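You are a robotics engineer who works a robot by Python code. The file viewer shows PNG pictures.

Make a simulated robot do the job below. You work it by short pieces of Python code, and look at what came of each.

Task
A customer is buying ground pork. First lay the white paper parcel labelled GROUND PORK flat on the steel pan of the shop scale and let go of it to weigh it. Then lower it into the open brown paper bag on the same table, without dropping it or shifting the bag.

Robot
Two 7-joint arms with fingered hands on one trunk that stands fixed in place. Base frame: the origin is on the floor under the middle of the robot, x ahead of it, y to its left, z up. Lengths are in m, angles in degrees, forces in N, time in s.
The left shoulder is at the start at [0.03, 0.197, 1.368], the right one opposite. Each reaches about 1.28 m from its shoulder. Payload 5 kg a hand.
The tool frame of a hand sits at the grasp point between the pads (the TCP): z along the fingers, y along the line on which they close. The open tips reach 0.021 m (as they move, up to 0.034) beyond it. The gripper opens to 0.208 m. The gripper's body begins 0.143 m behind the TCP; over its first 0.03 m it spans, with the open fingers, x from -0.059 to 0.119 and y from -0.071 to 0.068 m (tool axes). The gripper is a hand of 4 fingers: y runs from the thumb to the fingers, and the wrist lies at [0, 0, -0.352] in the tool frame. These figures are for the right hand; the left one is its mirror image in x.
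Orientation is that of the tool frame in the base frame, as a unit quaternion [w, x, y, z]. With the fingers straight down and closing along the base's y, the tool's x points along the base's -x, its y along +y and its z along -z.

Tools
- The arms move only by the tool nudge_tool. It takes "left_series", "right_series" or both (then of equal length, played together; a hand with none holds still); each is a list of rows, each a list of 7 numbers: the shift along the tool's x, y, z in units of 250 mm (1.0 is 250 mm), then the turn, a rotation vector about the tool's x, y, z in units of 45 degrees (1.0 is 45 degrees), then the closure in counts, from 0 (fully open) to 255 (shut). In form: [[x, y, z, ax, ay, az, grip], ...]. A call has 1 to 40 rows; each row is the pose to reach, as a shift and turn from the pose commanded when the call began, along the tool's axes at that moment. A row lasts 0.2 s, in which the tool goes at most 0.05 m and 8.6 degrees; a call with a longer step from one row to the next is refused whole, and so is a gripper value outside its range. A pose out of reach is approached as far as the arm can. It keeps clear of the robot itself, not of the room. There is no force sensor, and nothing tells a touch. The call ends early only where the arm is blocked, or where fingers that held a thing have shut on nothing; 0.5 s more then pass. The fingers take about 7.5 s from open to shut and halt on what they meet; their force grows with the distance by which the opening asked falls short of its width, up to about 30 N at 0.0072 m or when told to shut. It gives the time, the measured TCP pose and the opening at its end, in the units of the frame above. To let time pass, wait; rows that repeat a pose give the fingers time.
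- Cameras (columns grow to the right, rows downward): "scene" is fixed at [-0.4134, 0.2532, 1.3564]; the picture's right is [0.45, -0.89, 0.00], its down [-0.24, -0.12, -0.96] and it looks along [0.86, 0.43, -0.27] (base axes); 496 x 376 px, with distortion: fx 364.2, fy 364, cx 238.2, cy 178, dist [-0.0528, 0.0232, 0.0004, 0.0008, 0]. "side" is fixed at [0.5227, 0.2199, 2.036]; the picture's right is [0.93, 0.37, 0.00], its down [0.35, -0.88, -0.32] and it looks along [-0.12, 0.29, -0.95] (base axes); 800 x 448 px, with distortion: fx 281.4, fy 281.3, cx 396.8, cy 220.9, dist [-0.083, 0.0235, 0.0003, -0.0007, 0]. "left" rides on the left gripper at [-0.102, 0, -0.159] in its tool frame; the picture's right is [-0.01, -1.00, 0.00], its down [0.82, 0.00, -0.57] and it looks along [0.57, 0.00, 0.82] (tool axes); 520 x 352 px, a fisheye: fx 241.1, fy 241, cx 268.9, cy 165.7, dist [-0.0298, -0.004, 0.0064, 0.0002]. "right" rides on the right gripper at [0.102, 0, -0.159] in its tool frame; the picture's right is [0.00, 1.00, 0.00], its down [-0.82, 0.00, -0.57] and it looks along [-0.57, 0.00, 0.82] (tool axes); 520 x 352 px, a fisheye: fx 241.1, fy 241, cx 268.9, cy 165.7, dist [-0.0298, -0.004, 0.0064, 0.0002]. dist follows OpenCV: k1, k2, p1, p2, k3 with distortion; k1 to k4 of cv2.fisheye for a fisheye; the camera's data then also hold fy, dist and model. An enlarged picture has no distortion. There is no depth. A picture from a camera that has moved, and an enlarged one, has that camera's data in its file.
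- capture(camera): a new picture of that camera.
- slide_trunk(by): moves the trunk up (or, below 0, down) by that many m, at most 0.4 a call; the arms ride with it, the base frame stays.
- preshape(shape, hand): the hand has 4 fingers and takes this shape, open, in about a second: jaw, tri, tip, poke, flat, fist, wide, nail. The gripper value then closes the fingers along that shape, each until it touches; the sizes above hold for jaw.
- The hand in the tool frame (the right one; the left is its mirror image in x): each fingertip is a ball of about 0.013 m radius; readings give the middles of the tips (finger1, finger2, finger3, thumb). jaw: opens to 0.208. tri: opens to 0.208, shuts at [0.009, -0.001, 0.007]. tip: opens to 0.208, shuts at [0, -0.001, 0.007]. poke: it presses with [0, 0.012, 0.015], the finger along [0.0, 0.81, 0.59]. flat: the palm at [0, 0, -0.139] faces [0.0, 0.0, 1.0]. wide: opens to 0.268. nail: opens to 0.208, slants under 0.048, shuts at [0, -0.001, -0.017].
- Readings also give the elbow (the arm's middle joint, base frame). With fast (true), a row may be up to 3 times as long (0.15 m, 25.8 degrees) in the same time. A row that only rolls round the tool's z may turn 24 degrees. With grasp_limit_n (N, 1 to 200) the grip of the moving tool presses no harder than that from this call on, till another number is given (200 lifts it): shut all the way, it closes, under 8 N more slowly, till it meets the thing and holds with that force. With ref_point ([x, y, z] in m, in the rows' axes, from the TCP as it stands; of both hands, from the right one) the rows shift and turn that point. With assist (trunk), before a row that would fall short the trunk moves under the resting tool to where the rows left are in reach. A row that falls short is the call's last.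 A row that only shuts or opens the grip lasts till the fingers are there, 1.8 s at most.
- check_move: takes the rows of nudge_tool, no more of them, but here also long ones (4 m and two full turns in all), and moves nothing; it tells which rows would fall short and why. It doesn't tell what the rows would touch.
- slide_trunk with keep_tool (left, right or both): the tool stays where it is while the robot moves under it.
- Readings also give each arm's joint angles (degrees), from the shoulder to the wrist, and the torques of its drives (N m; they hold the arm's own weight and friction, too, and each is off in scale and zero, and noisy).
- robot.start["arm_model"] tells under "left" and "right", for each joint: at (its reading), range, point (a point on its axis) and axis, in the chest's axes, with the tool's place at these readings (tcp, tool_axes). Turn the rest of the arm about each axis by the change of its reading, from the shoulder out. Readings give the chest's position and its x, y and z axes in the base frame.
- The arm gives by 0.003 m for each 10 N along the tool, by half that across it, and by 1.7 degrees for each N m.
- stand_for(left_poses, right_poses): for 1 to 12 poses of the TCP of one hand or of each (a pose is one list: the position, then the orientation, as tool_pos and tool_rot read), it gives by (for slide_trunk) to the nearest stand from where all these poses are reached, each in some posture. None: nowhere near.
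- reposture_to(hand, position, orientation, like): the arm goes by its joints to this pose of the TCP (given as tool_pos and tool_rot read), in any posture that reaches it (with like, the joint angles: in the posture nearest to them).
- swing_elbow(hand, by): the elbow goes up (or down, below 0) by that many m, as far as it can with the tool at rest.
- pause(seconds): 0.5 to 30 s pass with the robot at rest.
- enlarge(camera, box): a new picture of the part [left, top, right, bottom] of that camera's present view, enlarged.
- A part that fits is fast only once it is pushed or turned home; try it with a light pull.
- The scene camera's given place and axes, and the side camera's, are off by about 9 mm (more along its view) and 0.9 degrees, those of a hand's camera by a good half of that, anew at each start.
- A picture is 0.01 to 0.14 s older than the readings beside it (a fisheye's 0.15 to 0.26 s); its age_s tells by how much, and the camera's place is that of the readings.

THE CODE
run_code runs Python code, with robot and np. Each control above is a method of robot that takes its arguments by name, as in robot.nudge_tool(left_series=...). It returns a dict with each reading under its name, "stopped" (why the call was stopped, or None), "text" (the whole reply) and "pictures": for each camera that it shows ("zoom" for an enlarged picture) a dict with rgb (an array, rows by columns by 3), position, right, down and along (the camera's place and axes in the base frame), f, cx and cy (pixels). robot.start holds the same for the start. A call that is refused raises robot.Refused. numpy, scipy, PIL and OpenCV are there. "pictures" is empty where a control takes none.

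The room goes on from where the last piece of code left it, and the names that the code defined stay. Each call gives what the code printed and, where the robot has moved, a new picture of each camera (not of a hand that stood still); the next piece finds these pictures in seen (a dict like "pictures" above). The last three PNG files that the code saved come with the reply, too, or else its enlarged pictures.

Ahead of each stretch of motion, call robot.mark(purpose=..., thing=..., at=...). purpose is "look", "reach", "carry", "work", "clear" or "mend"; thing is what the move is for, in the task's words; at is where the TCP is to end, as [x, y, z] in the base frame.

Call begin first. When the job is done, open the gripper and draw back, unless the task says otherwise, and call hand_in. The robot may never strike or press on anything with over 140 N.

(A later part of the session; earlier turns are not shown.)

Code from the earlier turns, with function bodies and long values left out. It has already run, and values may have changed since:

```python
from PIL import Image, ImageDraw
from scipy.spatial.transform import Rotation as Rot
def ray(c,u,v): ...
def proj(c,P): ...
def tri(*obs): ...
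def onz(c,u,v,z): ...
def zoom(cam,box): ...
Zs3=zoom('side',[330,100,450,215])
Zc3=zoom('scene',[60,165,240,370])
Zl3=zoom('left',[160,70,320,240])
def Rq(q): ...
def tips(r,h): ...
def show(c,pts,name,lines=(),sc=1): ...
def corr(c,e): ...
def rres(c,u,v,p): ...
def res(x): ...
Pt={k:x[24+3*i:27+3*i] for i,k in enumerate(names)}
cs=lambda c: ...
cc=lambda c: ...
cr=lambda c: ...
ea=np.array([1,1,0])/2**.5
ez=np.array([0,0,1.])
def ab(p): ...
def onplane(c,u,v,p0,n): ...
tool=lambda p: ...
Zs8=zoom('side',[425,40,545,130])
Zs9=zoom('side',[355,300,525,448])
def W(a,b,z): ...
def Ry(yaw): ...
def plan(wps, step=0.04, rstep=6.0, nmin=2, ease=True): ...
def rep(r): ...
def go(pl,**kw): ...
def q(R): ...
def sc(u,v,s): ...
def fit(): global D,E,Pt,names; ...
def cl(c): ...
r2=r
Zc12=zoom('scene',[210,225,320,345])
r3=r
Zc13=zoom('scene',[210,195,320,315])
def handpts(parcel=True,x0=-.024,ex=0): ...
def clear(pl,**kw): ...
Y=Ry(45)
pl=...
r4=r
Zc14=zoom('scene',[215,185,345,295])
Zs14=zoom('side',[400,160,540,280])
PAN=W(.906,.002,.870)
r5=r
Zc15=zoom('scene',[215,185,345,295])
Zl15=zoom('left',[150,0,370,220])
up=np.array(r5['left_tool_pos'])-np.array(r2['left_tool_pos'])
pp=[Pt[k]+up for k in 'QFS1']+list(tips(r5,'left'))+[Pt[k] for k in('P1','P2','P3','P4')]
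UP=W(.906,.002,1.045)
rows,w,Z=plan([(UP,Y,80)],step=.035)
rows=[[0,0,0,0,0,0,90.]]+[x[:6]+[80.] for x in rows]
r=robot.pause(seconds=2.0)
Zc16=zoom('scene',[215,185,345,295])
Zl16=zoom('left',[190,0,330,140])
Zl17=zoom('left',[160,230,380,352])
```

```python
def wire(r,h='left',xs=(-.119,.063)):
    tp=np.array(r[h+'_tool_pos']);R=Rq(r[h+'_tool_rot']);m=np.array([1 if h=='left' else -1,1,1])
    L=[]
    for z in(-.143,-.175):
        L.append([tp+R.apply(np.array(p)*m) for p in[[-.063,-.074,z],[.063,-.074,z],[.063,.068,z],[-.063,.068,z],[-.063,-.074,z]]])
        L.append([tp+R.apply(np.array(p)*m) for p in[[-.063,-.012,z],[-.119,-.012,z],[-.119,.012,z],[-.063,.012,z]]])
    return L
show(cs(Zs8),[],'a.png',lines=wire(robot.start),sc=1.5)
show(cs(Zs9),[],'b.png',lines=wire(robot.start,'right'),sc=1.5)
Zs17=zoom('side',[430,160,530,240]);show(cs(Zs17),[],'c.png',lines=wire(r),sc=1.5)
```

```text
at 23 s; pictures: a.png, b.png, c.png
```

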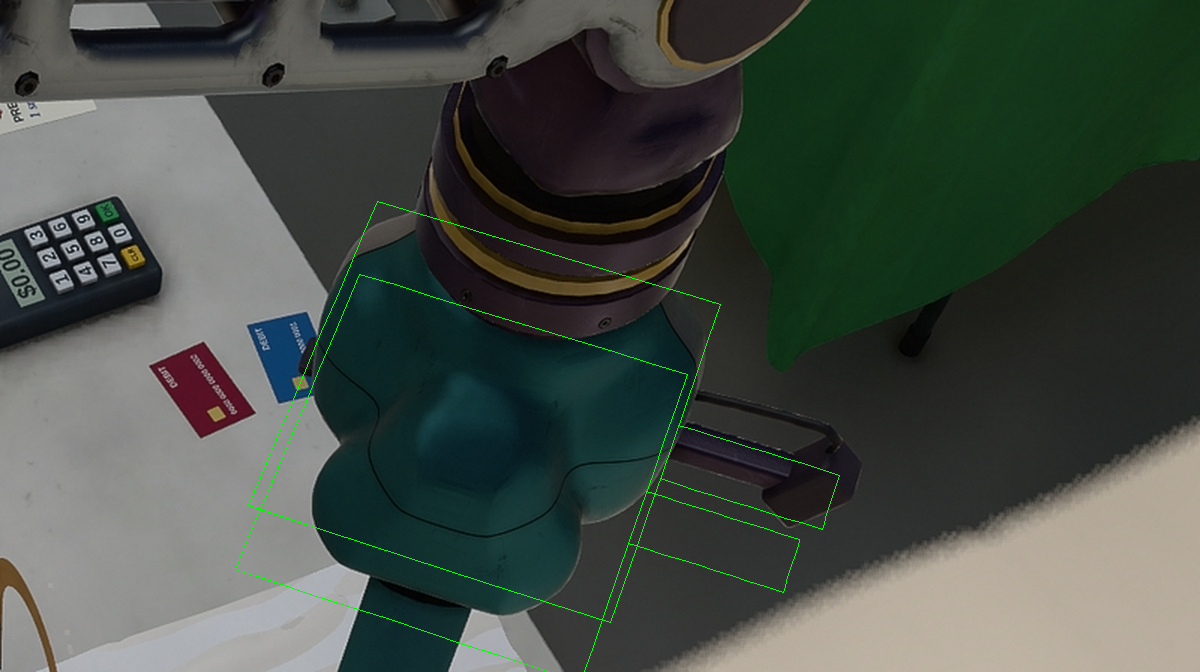

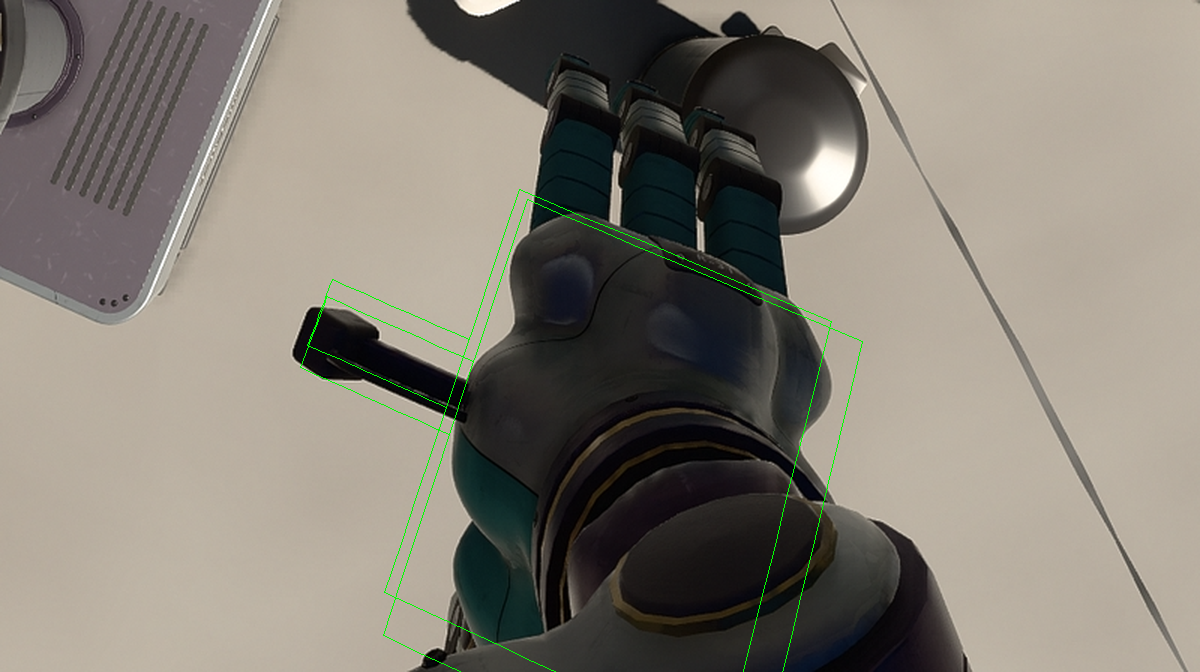

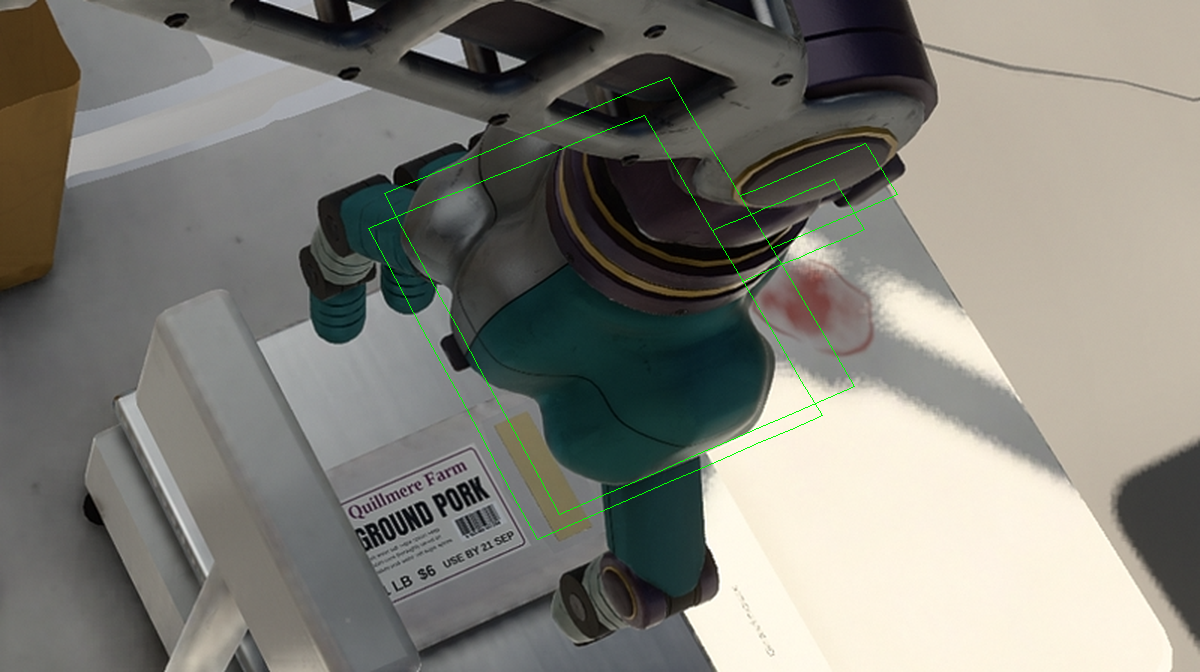

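```python
def crop(c,box,s,name,lines=(),pts=(),gam=.6):
    d=dict(c);l,t,rr,b=box
    im=(255*(np.asarray(c['rgb'])[t:b,l:rr]/255.)**gam).astype(np.uint8)
    d['rgb']=np.array(Image.fromarray(im).resize(((rr-l)*s,(b-t)*s),Image.BICUBIC))
    d['f']=c['f']*s;d['cx']=(c['cx']-l+.5)*s-.5;d['cy']=(c['cy']-t+.5)*s-.5
    show(d,pts,name,lines=lines);return d
rim=[[Pt[k] for k in 'ABCDA']]
dots=np.concatenate([np.linspace(a,b,7) for a,b in zip(rim[0][:-1],rim[0][1:])])
K1=crop(cs(Zs3),(230,35,530,350),3,'a.png',pts=dots)
K2=crop(cl(Zl3),(75,120,460,490),3,'b.png',pts=dots)
K3=crop(cc(Zc3),(95,10,395,210),3,'c.png',pts=dots)
```

```text
at 23 s; pictures: a.png, b.png, c.png
```

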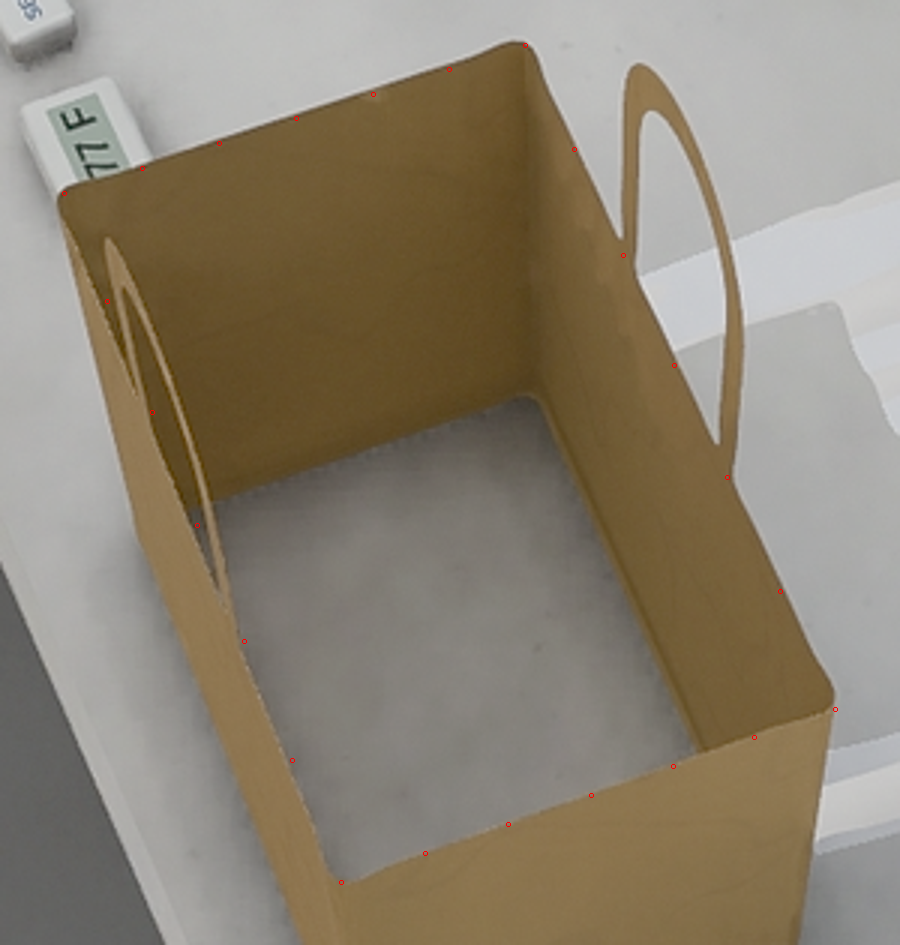

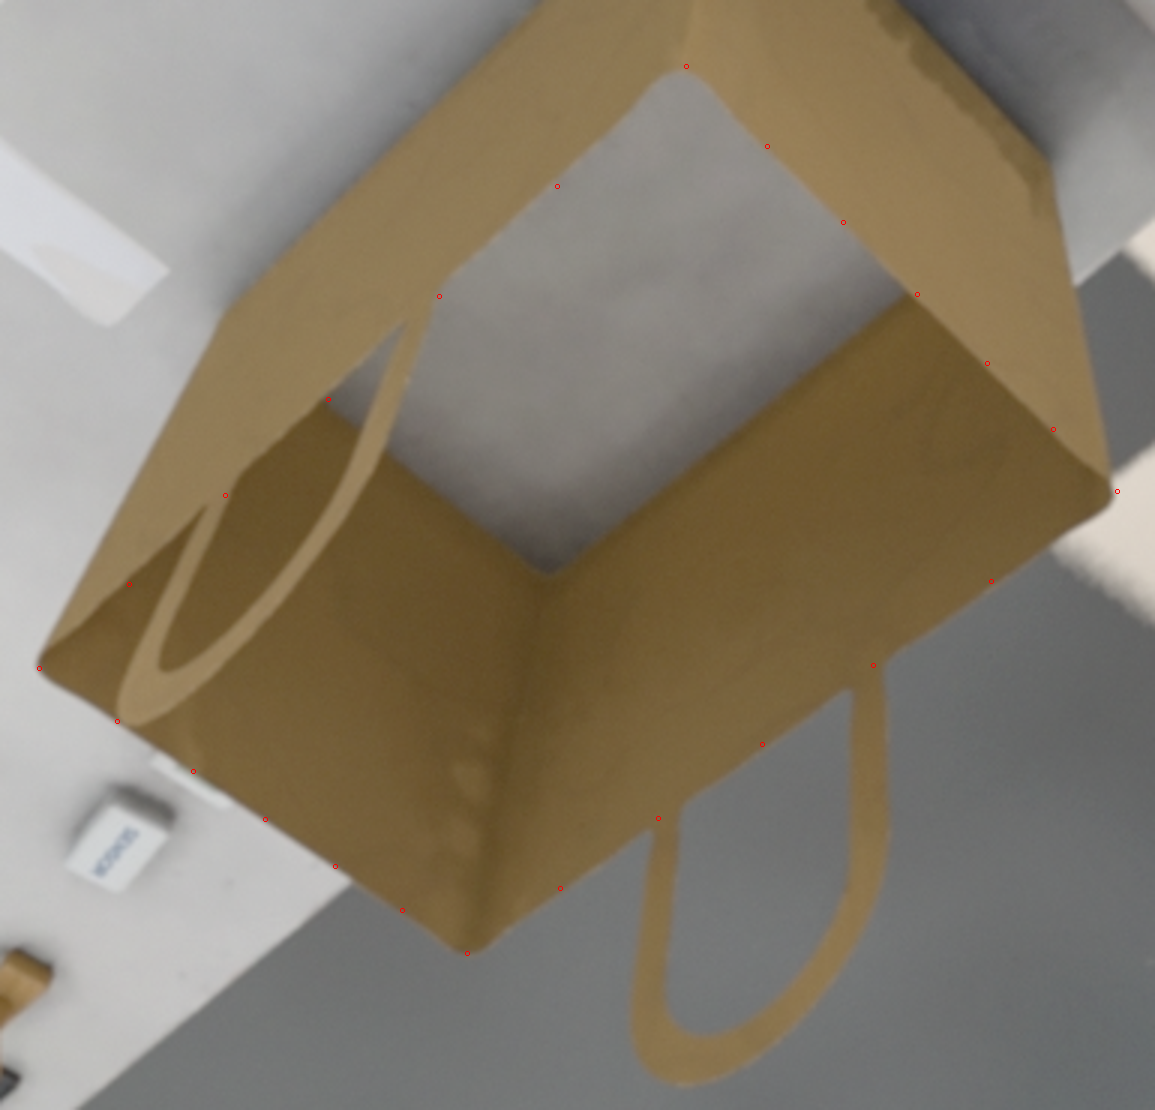

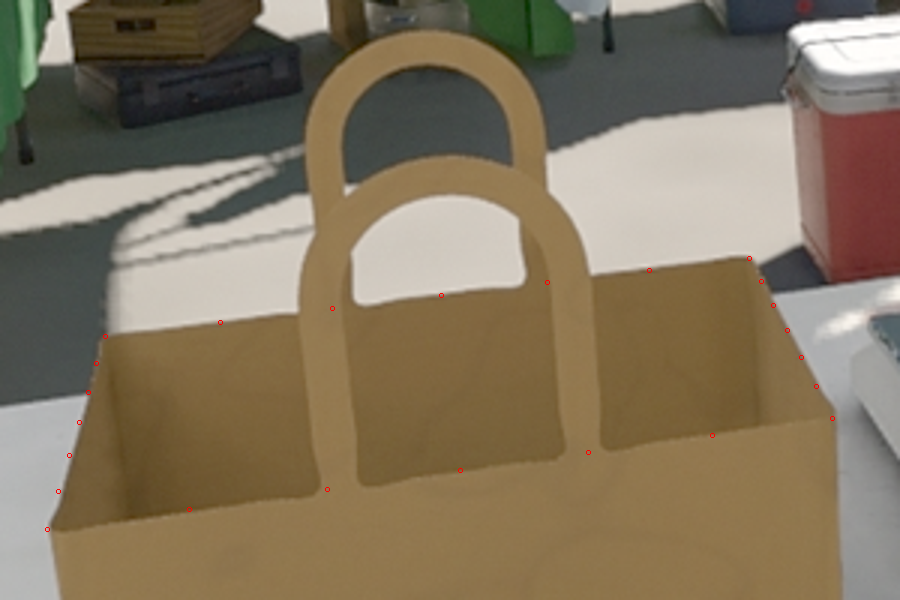

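```python
for rr,Zz,f3,th in((r2,Zc12,[(459,328),(358,508),(373,623)],[(737,368),(686,480)]),(r3,Zc13,[(460,262),(355,452),(375,579)],[(749,331),(698,451)])):
    tp=np.array(rr['left_tool_pos']);RL=Rq(rr['left_tool_rot'])
    for nm,xx,pts in(('f3',.052,f3),('th',.018,th)):
        for u,v in pts: print(nm,tool(onplane(cc(Zz),*sc(u,v,2),tp-xx*ea,ea)))
def sph(c,r,n=300):
    i=np.arange(n)+.5;ph=np.arccos(1-2*i/n);t=np.pi*(1+5**.5)*i
    return np.array(c)+r*np.stack([np.cos(t)*np.sin(ph),np.sin(t)*np.sin(ph),np.cos(ph)],1)
def cyl(c,r,h):
    t=np.linspace(0,2*np.pi,24);return np.concatenate([np.array(c)+np.stack([0*t+s*h,r*np.cos(t),r*np.sin(t)],1) for s in(-1,1)])
parts={}
for s in(-1,1):
    parts['fj%d'%s]=cyl([s*.037,.094,-.079],.0145,.016)
    parts['ft%d'%s]=sph([s*.037,.075,.008],.0135)
    parts['kn%d'%s]=sph([s*.038,.046,-.162],.022)
    parts['body%d'%s]=np.concatenate([sph([s*.04,y,z],.023) for y in(-.012,.005) for z in(-.175,-.198)])
    parts['tl%d'%s]=sph([s*.023,-.051,-.165],.021)
parts['tj']=cyl([0,-.094,-.08],.0175,.018)
parts['wrist']=np.concatenate([[[.046*np.cos(t),.046*np.sin(t),z] for t in np.linspace(0,6.28,40)] for z in(-.225,-.275)])
al=np.array([.57,0,.82]);dn=np.array([.82,0,-.57])
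parts['cam']=np.array([np.array([-.102,y,-.159])-al*d+dn*e for y in(-.011,.011) for d in(.002,.022) for e in(-.0105,.0105)])
def parcel(x0): return np.concatenate([sph([x0+sx*.0605,sy*.029,.005+sz],.022) for sx in(-1,1) for sy in(-1,1) for sz in(-.003,.003)])
for th in(0,2,4):
    for psi in(0,15,20,24,28,32,36):
        n=np.array([np.cos(np.radians(th))*np.cos(np.radians(psi)),-np.cos(np.radians(th))*np.sin(np.radians(psi)),-np.sin(np.radians(th))])
        hi=max((float((v@n).max()),k) for k,v in parts.items());lo=min((float((v@n).min()),k) for k,v in parts.items())
        print(th,psi,'hand %.4f'%(hi[0]-lo[0]),'%.4f %s'%hi,'%.4f %s'%lo,'parcel %.4f'%np.ptp(parcel(0)@n),'x0 %.4f'%((hi[0]+lo[0])/2/n[0]))
from scipy.spatial import ConvexHull
def overlay(c,r,name,s=2,extra={},h='left',lines=(),gam=.7):
    tp=np.array(r[h+'_tool_pos']);R=Rq(r[h+'_tool_rot']);m=np.array([1 if h=='left' else -1,1,1])
    c=dict(c);c['rgb']=(255*(np.asarray(c['rgb'])/255.)**gam).astype(np.uint8)
    show(c,[],name,sc=s,lines=lines);im=Image.open(name);d=ImageDraw.Draw(im)
    for k,v in {**parts,**extra}.items():
        uv=(proj(c,tp+R.apply(v*m))+.5)*s-.5;hh=uv[ConvexHull(uv).vertices];d.line([tuple(x) for x in hh]+[tuple(hh[0])],fill='red')
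    im.save(name)
overlay(cs(Zs8),robot.start,'a.png',1.5);overlay(cs(Zs14),r4,'b.png',2,{'p':parcel(-.024)});overlay(cc(Zc13),r3,'c.png',2,{'p':parcel(-.024)})
```

```text
f3 [ 0.0515  0.0467 -0.1438]
f3 [ 0.0515  0.0875 -0.0756]
f3 [ 0.0517  0.0819 -0.0233]
th [ 0.0181 -0.0913 -0.0779]
th [ 0.0181 -0.0694 -0.0295]
f3 [ 0.0515  0.0472 -0.1438]
f3 [ 0.0515  0.088  -0.075 ]
f3 [ 0.0517  0.0807 -0.0211]
th [ 0.0181 -0.0915 -0.0768]
th [ 0.0181 -0.0704 -0.0271]
0 0 hand 0.1861 0.0629 body1 -0.1231 cam parcel 0.1648 x0 -0.0301
0 15 hand 0.1865 0.0647 body1 -0.1218 cam parcel 0.1758 x0 -0.0296
0 20 hand 0.1841 0.0646 body1 -0.1195 cam parcel 0.1774 x0 -0.0292
0 24 hand 0.1813 0.0643 body1 -0.1170 cam parcel 0.1780 x0 -0.0288
0 28 hand 0.1821 0.0682 tj -0.1139 cam parcel 0.1779 x0 -0.0259
0 32 hand 0.1845 0.0743 tj -0.1103 cam parcel 0.1772 x0 -0.0212
0 36 hand 0.1867 0.0800 tj -0.1067 fj-1 parcel 0.1758 x0 -0.0165
2 0 hand 0.1869 0.0698 body1 -0.1171 cam parcel 0.1650 x0 -0.0237
2 15 hand 0.1873 0.0715 body1 -0.1158 cam parcel 0.1758 x0 -0.0229
2 20 hand 0.1849 0.0715 body1 -0.1134 cam parcel 0.1774 x0 -0.0224
2 24 hand 0.1822 0.0713 body1 -0.1109 cam parcel 0.1782 x0 -0.0217
2 28 hand 0.1789 0.0710 tj -0.1079 cam parcel 0.1781 x0 -0.0209
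2 32 hand 0.1813 0.0771 tj -0.1042 cam parcel 0.1773 x0 -0.0160
2 36 hand 0.1867 0.0828 tj -0.1038 fj-1 parcel 0.1760 x0 -0.0130
4 0 hand 0.1875 0.0766 body1 -0.1109 cam parcel 0.1649 x0 -0.0172
4 15 hand 0.1879 0.0783 body1 -0.1096 cam parcel 0.1757 x0 -0.0162
4 20 hand 0.1856 0.0783 body1 -0.1073 cam parcel 0.1774 x0 -0.0154
4 24 hand 0.1829 0.0781 body1 -0.1048 cam parcel 0.1782 x0 -0.0146
4 28 hand 0.1793 0.0776 body1 -0.1017 cam parcel 0.1781 x0 -0.0137
4 32 hand 0.1779 0.0798 tj -0.0981 cam parcel 0.1772 x0 -0.0108
4 36 hand 0.1864 0.0856 tj -0.1009 fj-1 parcel 0.1759 x0 -0.0095
at 23 s; pictures: a.png, b.png, c.png
```

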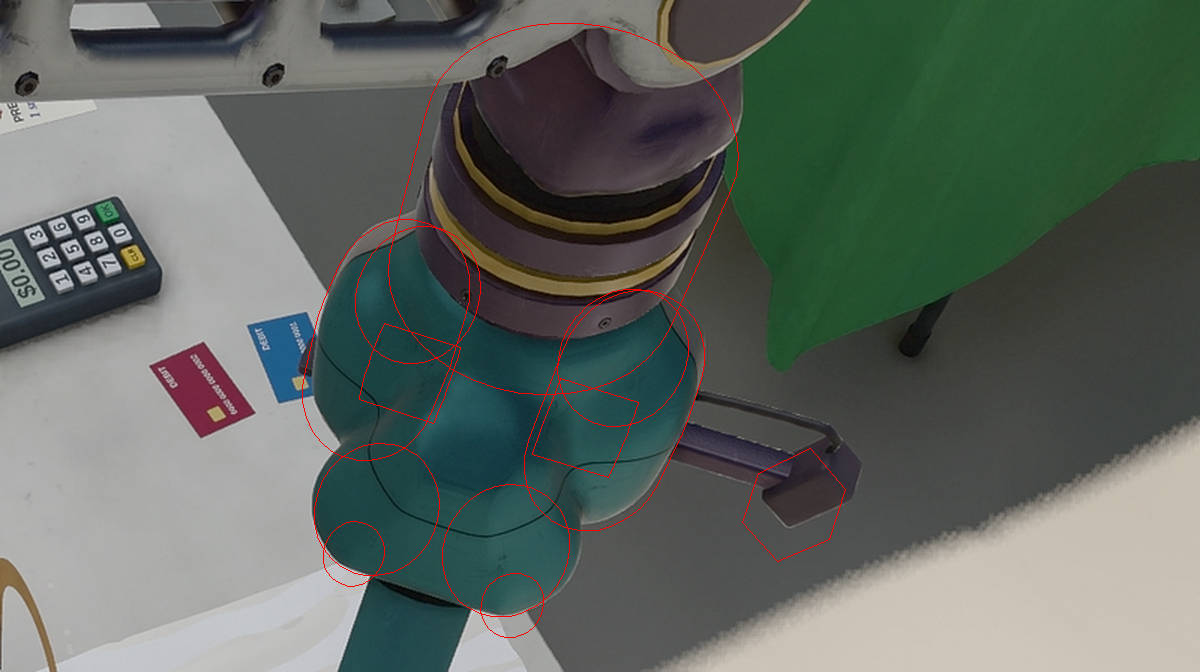

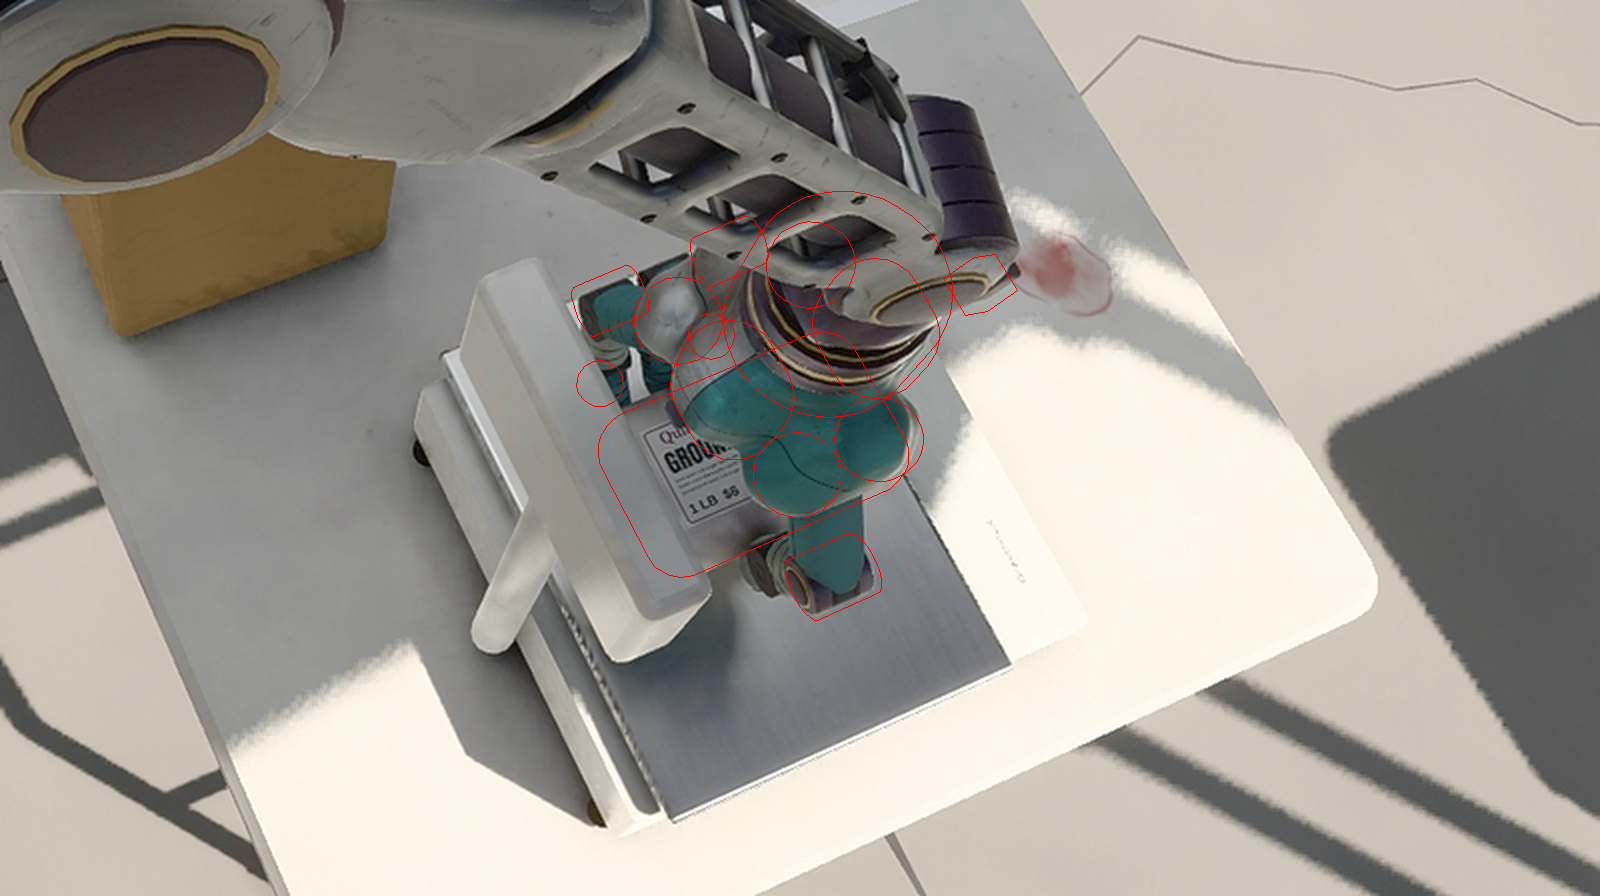

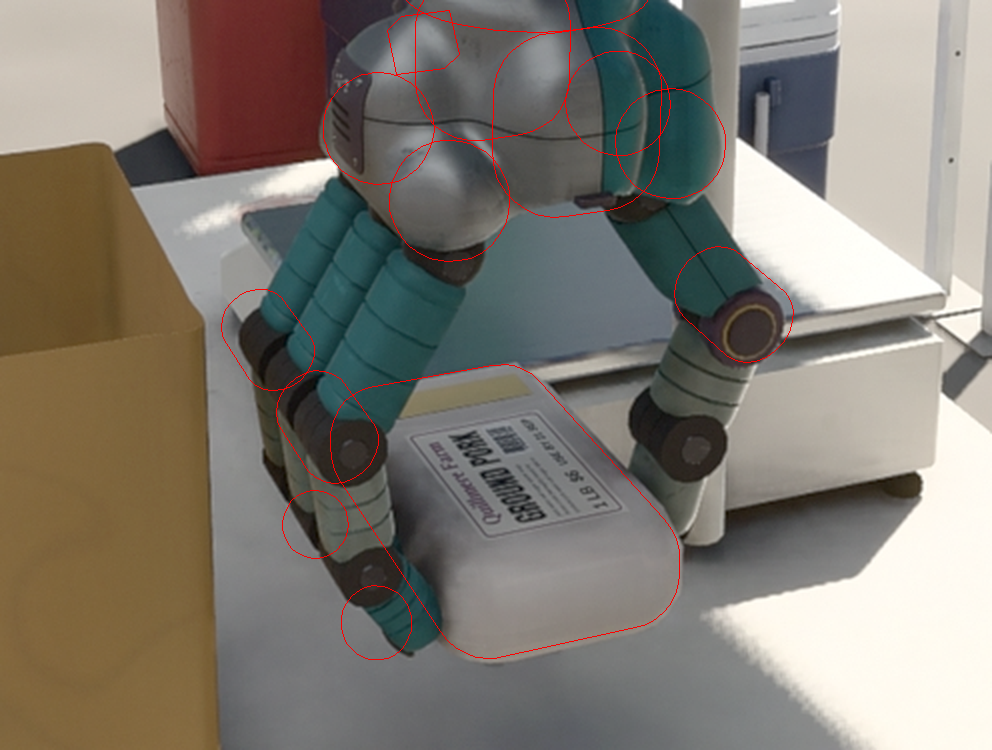

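```python
parts['cam']=parts['cam']+[-.002,0,-.013]
u=Pt['D']-Pt['A']+Pt['C']-Pt['B'];u[2]=0;bb=u/np.linalg.norm(u);ba=np.cross(bb,ez)
bagyaw=np.degrees(np.arctan2(ba[1],ba[0]));BC=np.mean([Pt[k] for k in 'ABCD'],0);print(bagyaw,ab(BC))
Rfin=Rot.from_rotvec(-bb*2,degrees=True)*Ry(bagyaw-29)
print('n in tool',Rfin.inv().apply(-ba))
Rg2=Rot.from_euler('z',45-(bagyaw-29),degrees=True)*Rfin
G2=W(.9095,.002,.8725)
robot.mark(purpose='reach',thing='GROUND PORK parcel on the scale pan',at=list(map(float,G2)))
rows,w,Z=plan([(W(.9095,.002,.95),Rg2,92),(G2,Rg2,95)],step=.035)
print(clear((rows,w,Z),parcel=False,ex=.02))
rows=rows+[rows[-1][:6]+[255.]]
r=go((rows,(G2,Rg2,255.),Z));r7=r
Zc18=zoom('scene',[215,185,345,295]);Zl18=zoom('left',[150,0,370,220])
overlay(cc(Zc18),r7,'a.png',2,{'p':parcel(-.021)});show(cl(Zl18),tips(r7,'left'),'b.png',sc=1.6)
```

```text
42.87851645282335 [0.7403 0.4301 0.9795]
n in tool [ 0.87408691 -0.48451429 -0.0348995 ]
{'display': (0.041, 3), 'pole': (0.052, 6), 'bag': (0.151, 6), 'h1': (0.331, 0), 'h2': (0.247, 1), 'scale': (0.005, 6)}
stopped None t 28.0 abz [ 0.9092 -0.      0.8755] ypr [45.06 -1.67  1.04] open 0.095
  left_fingertips [[-0.0375, 0.0641, 0.0073], [-0.0002, 0.0624, 0.0078], [0.0369, 0.0621, 0.0074], [0.0005, -0.0612, 0.0063]]
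  left_joint angles [25.5, 51.0, -18.0, 81.2, -6.3, 35.6, 104.2]
  left_joint torques [-15.85, -47.49, -1.68, -13.77, 0.15, -0.39, 0.27]
  left_elbow [0.3837, 0.4617, 1.5581]
  chest position [0.0059, 0.0029, 1.3666]
at 28 s; pictures: scene, left, side, a.png, b.png
```

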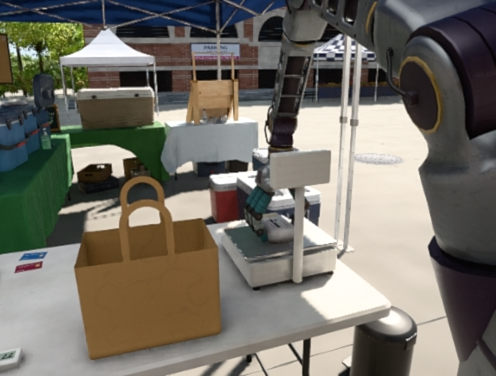

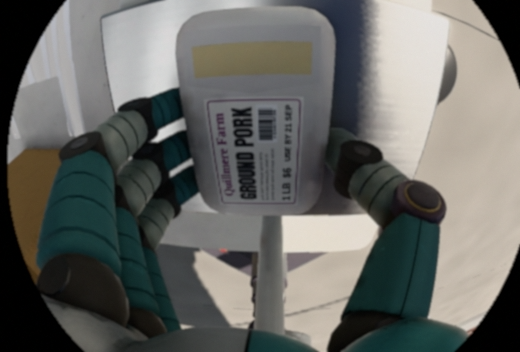

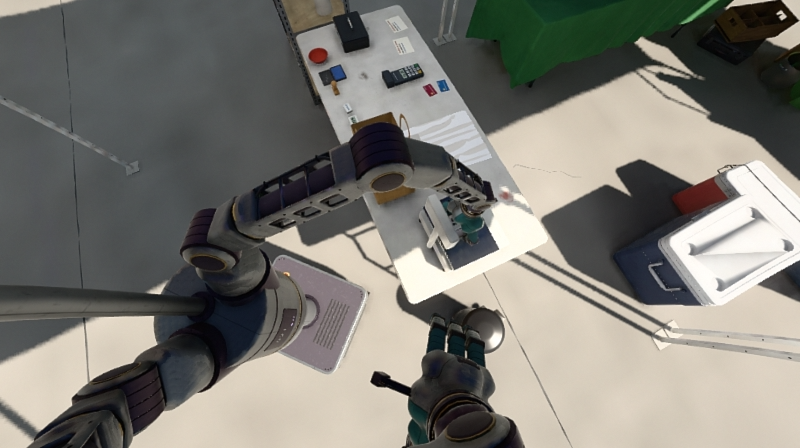

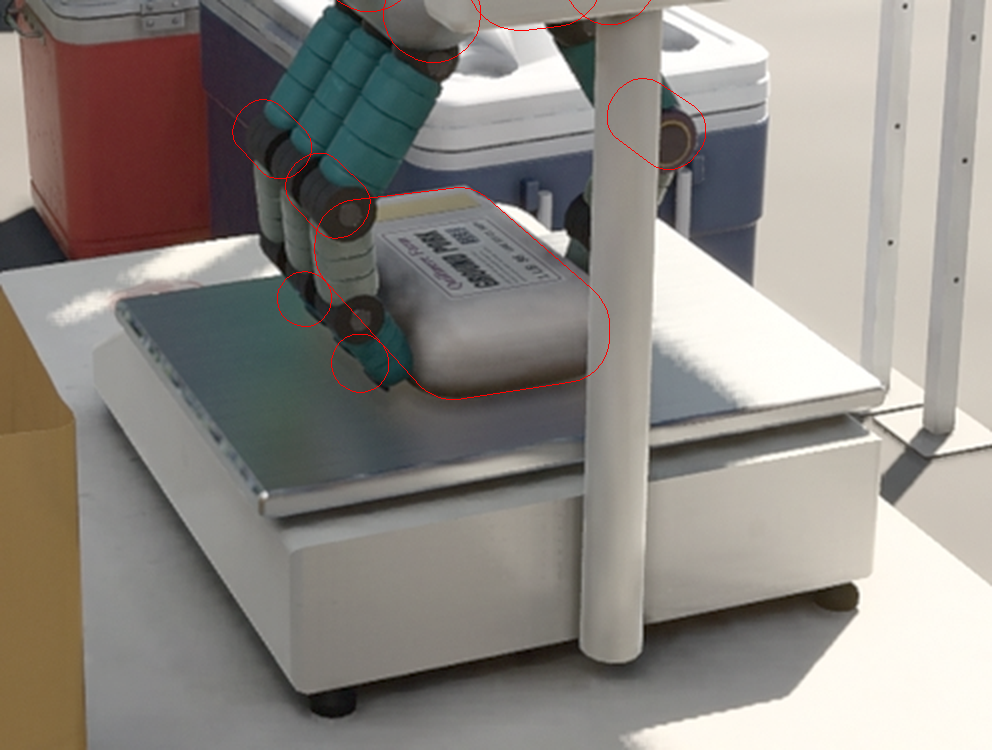

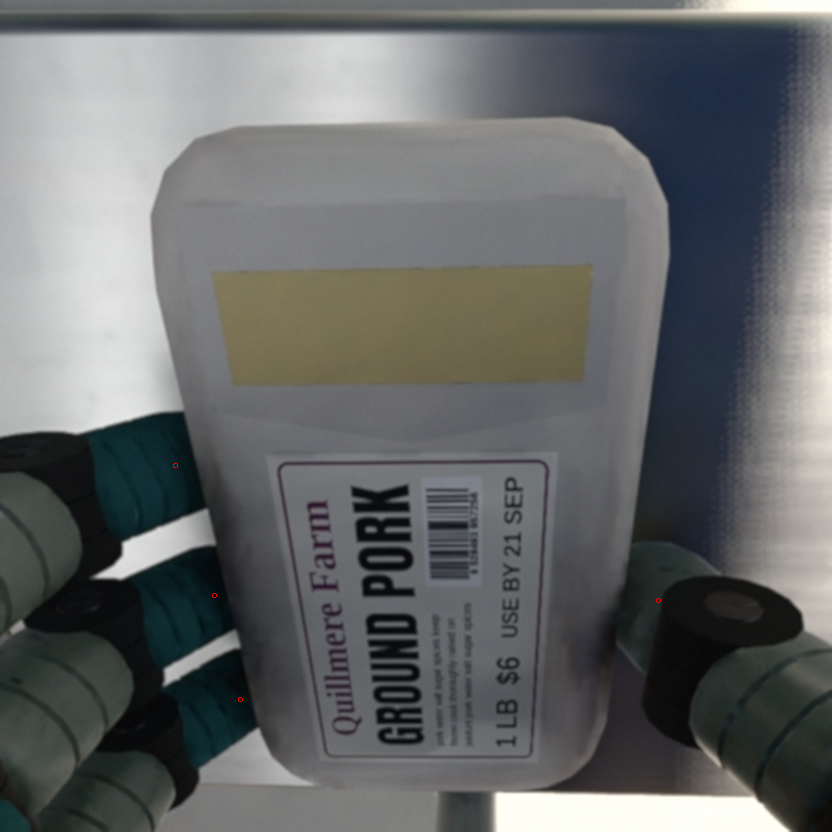

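```python
off=W(.0012,-.0018,.003)   # measured minus commanded
BT=BC-.0183*ba-.007*bb;BT[2]=0
def B(z): return BT+z*ez-off
print(ab(B(1.16)))
from scipy.spatial.transform import Slerp
sl=Slerp([0,1],Rot.concatenate([Rg2,Rfin]))
pl=plan([(W(.915,.012,.95),Rg2,255),(W(.915,.11,1.07),sl(.15),255),(W(.86,.225,1.17),sl(.5),255),(W(.765,.35,1.195),sl(.9),255),(B(1.17),Rfin,255)],step=.035)
cz=clear(pl,x0=-.021);print(cz)
ck=robot.check_move(left_series=pl[0])['text'];print(ck)
if min(cz[k][0] for k in('display','h1','h2','bag'))>.015 and 'every row is in reach' in ck:
    robot.mark(purpose='carry',thing='GROUND PORK parcel into the open brown paper bag',at=list(map(float,BT+.772*ez)))
    r=go(pl);r8=r
```

```text
[0.7205 0.4256 1.157 ]
{'display': (0.041, 0), 'pole': (0.052, 0), 'bag': (0.118, 7), 'h1': (0.017, 20), 'h2': (0.022, 20), 'scale': (-0.005, 0)}
every row is in reach
left fingertips at the last pose, as now bent (base frame): [[0.229, 0.88, 1.163], [0.194, 0.87, 1.162], [0.158, 0.86, 1.161], [0.224, 0.75, 1.162]]
stopped None t 32.8 abz [0.7211 0.4253 1.1693] ypr [14.12 -1.39  0.98] open 0.0949
  left_fingertips [[-0.0364, 0.0633, 0.0077], [-0.0002, 0.0624, 0.0078], [0.0375, 0.0613, 0.0083], [0.0005, -0.0612, 0.0063]]
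  left_joint angles [52.7, 8.3, -21.3, 102.7, -2.5, 48.6, 31.9]
  left_joint torques [-4.16, -36.11, -1.88, -17.46, 0.29, -0.53, 0.15]
  left_elbow [0.0827, 0.4482, 1.7741]
  chest position [0.0039, 0.0042, 1.3655]
at 33 s; pictures: scene, left, side
```

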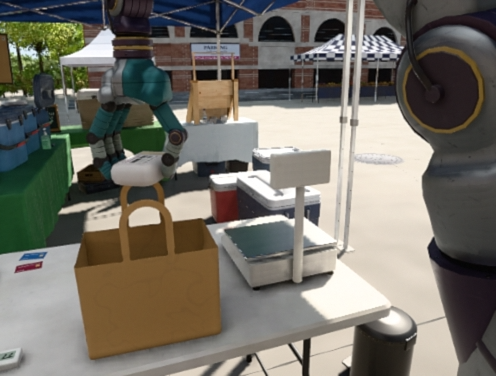

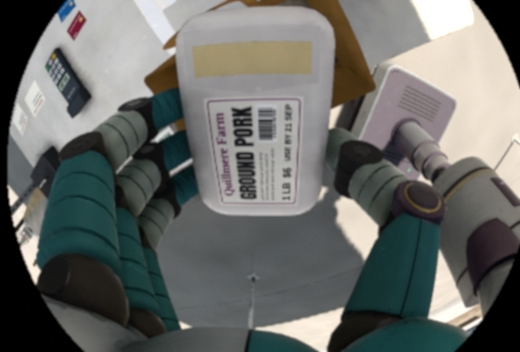

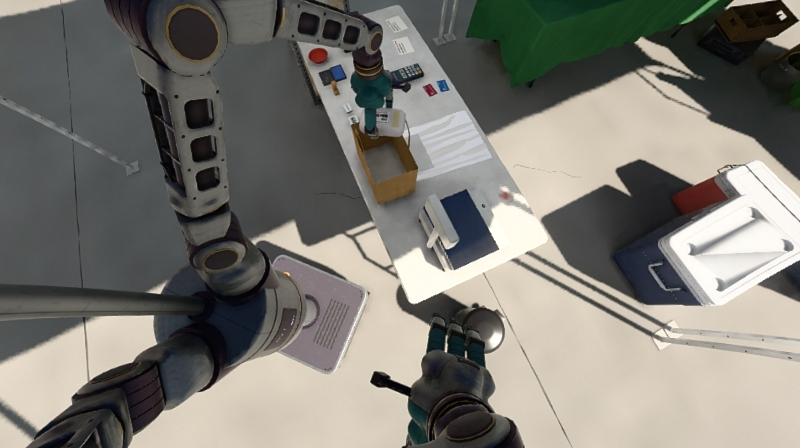

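```python
Zs19=zoom('side',[335,60,435,210]);Zc19=zoom('scene',[65,100,230,280]);Zl19=zoom('left',[130,0,390,140])
def rimpts(n=9): return np.concatenate([np.linspace(Pt[a],Pt[b],n) for a,b in zip('ABCD','BCDA')])
overlay(cs(Zs19),r8,'a.png',2,{'p':parcel(-.021)},lines=rim);overlay(cc(Zc19),r8,'b.png',2,{'p':parcel(-.021)},lines=rim)
K4=crop(cl(Zl19),(0,100,520,420),3,'c.png',pts=rimpts(13))
```

```text
at 33 s; pictures: a.png, b.png, c.png
```

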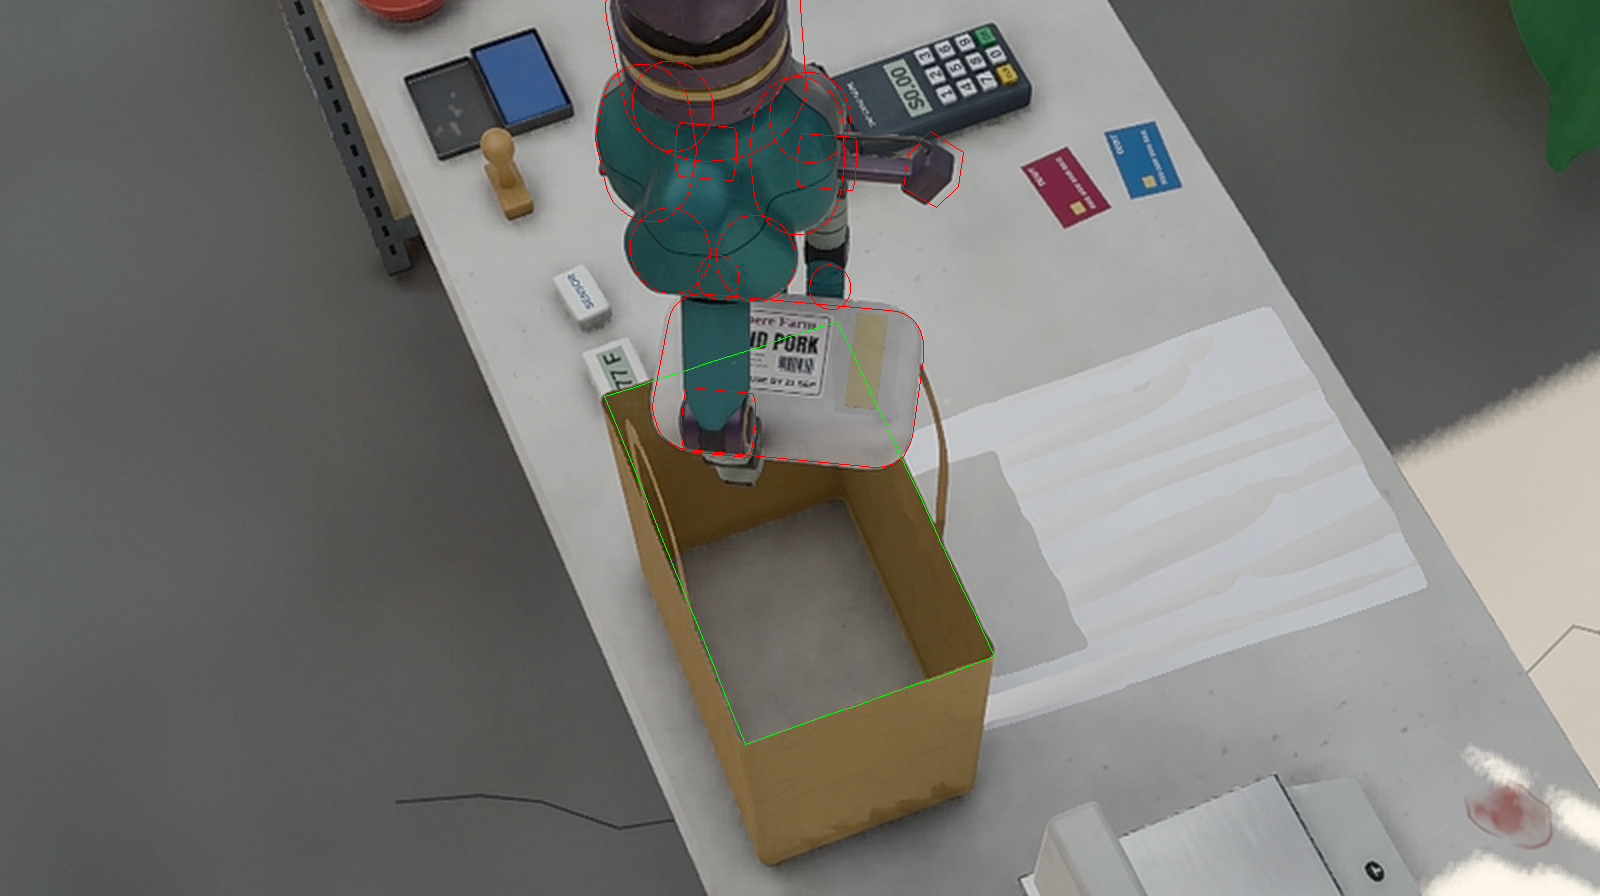

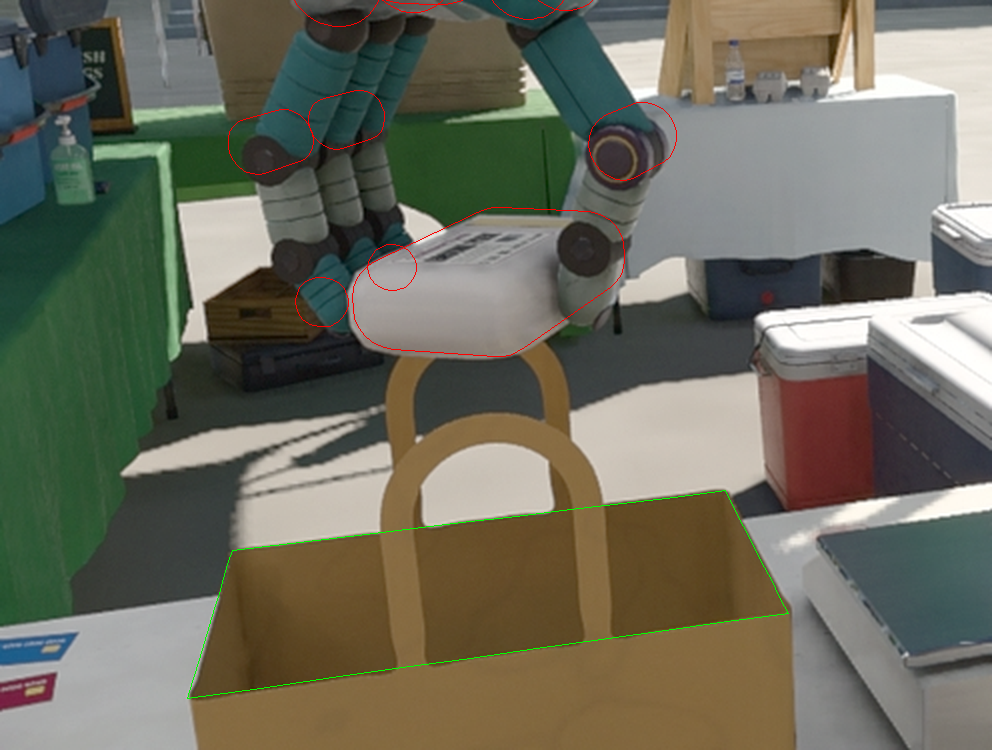

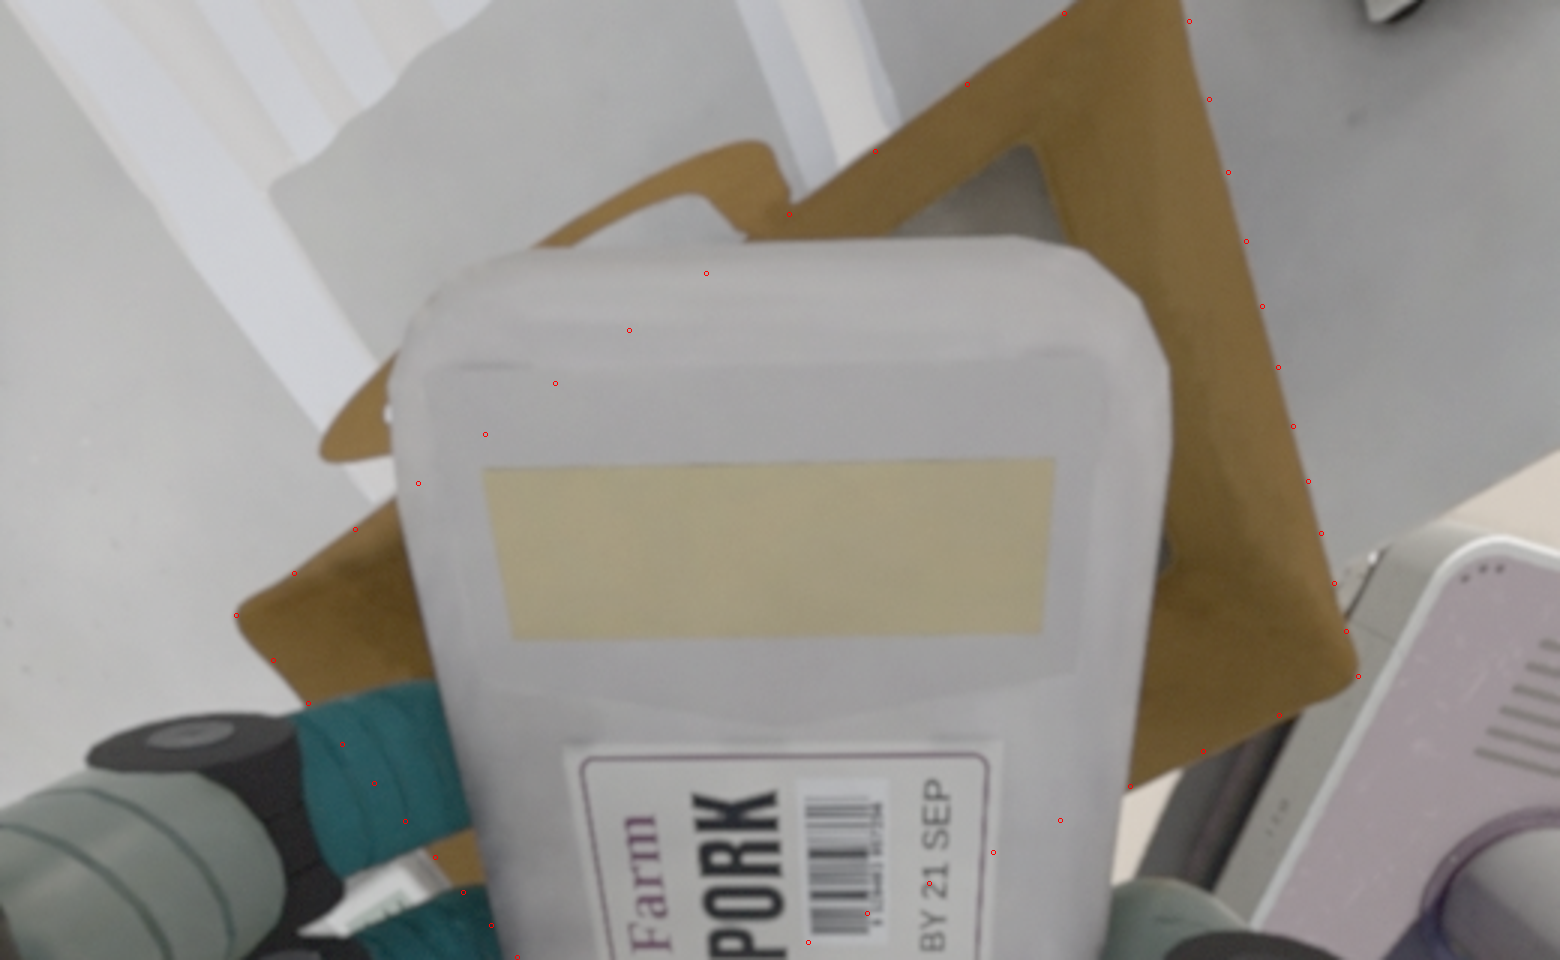

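```python
def gaps(r):
    tp=np.array(r['left_tool_pos']);R=Rq(r['left_tool_rot'])
    for k,v in {**parts,'parcel':parcel(-.021)}.items():
        P=tp+R.apply(v)-BC;a=P@ba;b=P@bb
        if k in('parcel','cam','tj','body1','fj-1','tl1'): print(k,'near %.1f far %.1f ends %.1f %.1f'%((a.min()+.097)*1e3,(.097-a.max())*1e3,(b.min()+.157)*1e3,(.157-b.max())*1e3))
gaps(r8)
off=W(.0005,-.001,.002)
r=go(plan([(B(.99),Rfin,255)],step=.022));r9=r;gaps(r9)
Zs20=zoom('side',[335,90,435,210]);Zc20=zoom('scene',[60,120,240,370]);Zl20=zoom('left',[60,0,460,220])
overlay(cs(Zs20),r9,'a.png',2,{'p':parcel(-.021)},lines=rim);overlay(cc(Zc20),r9,'b.png',2,{'p':parcel(-.021)},lines=rim)
show(cl(Zl20),rimpts(13),'c.png',sc=2.5)
```

```text
fj-1 near 132.3 far 19.7 ends 195.5 77.8
body1 near 8.4 far 130.8 ends 136.5 116.7
tl1 near 7.6 far 144.5 ends 96.3 175.9
tj near 6.3 far 139.3 ends 44.9 221.3
cam near 152.0 far 6.4 ends 81.0 200.0
parcel near 7.6 far 8.4 ends 64.9 96.2
stopped None t 35.4 abz [0.7213 0.4216 0.9902] ypr [14.12 -1.62  0.95] open 0.0949
  left_fingertips [[-0.0364, 0.0633, 0.0077], [-0.0002, 0.0624, 0.0078], [0.0375, 0.0613, 0.0083], [0.0005, -0.0612, 0.0063]]
  left_joint angles [59.6, 23.2, -17.4, 106.0, 4.9, 30.5, 25.8]
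  left_joint torques [-5.32, -40.45, -3.54, -14.33, 0.12, -0.4, 0.11]
  left_elbow [0.1321, 0.5294, 1.6987]
  chest position [0.0037, 0.0043, 1.366]
fj-1 near 132.4 far 19.6 ends 192.1 81.2
body1 near 8.1 far 131.0 ends 133.4 119.8
tl1 near 7.4 far 144.7 ends 93.0 179.1
tj near 6.4 far 139.2 ends 41.5 224.7
cam near 151.8 far 6.7 ends 77.8 203.1
parcel near 8.0 far 8.0 ends 61.3 99.9
at 35 s; pictures: scene, left, side, a.png, b.png, c.png
```

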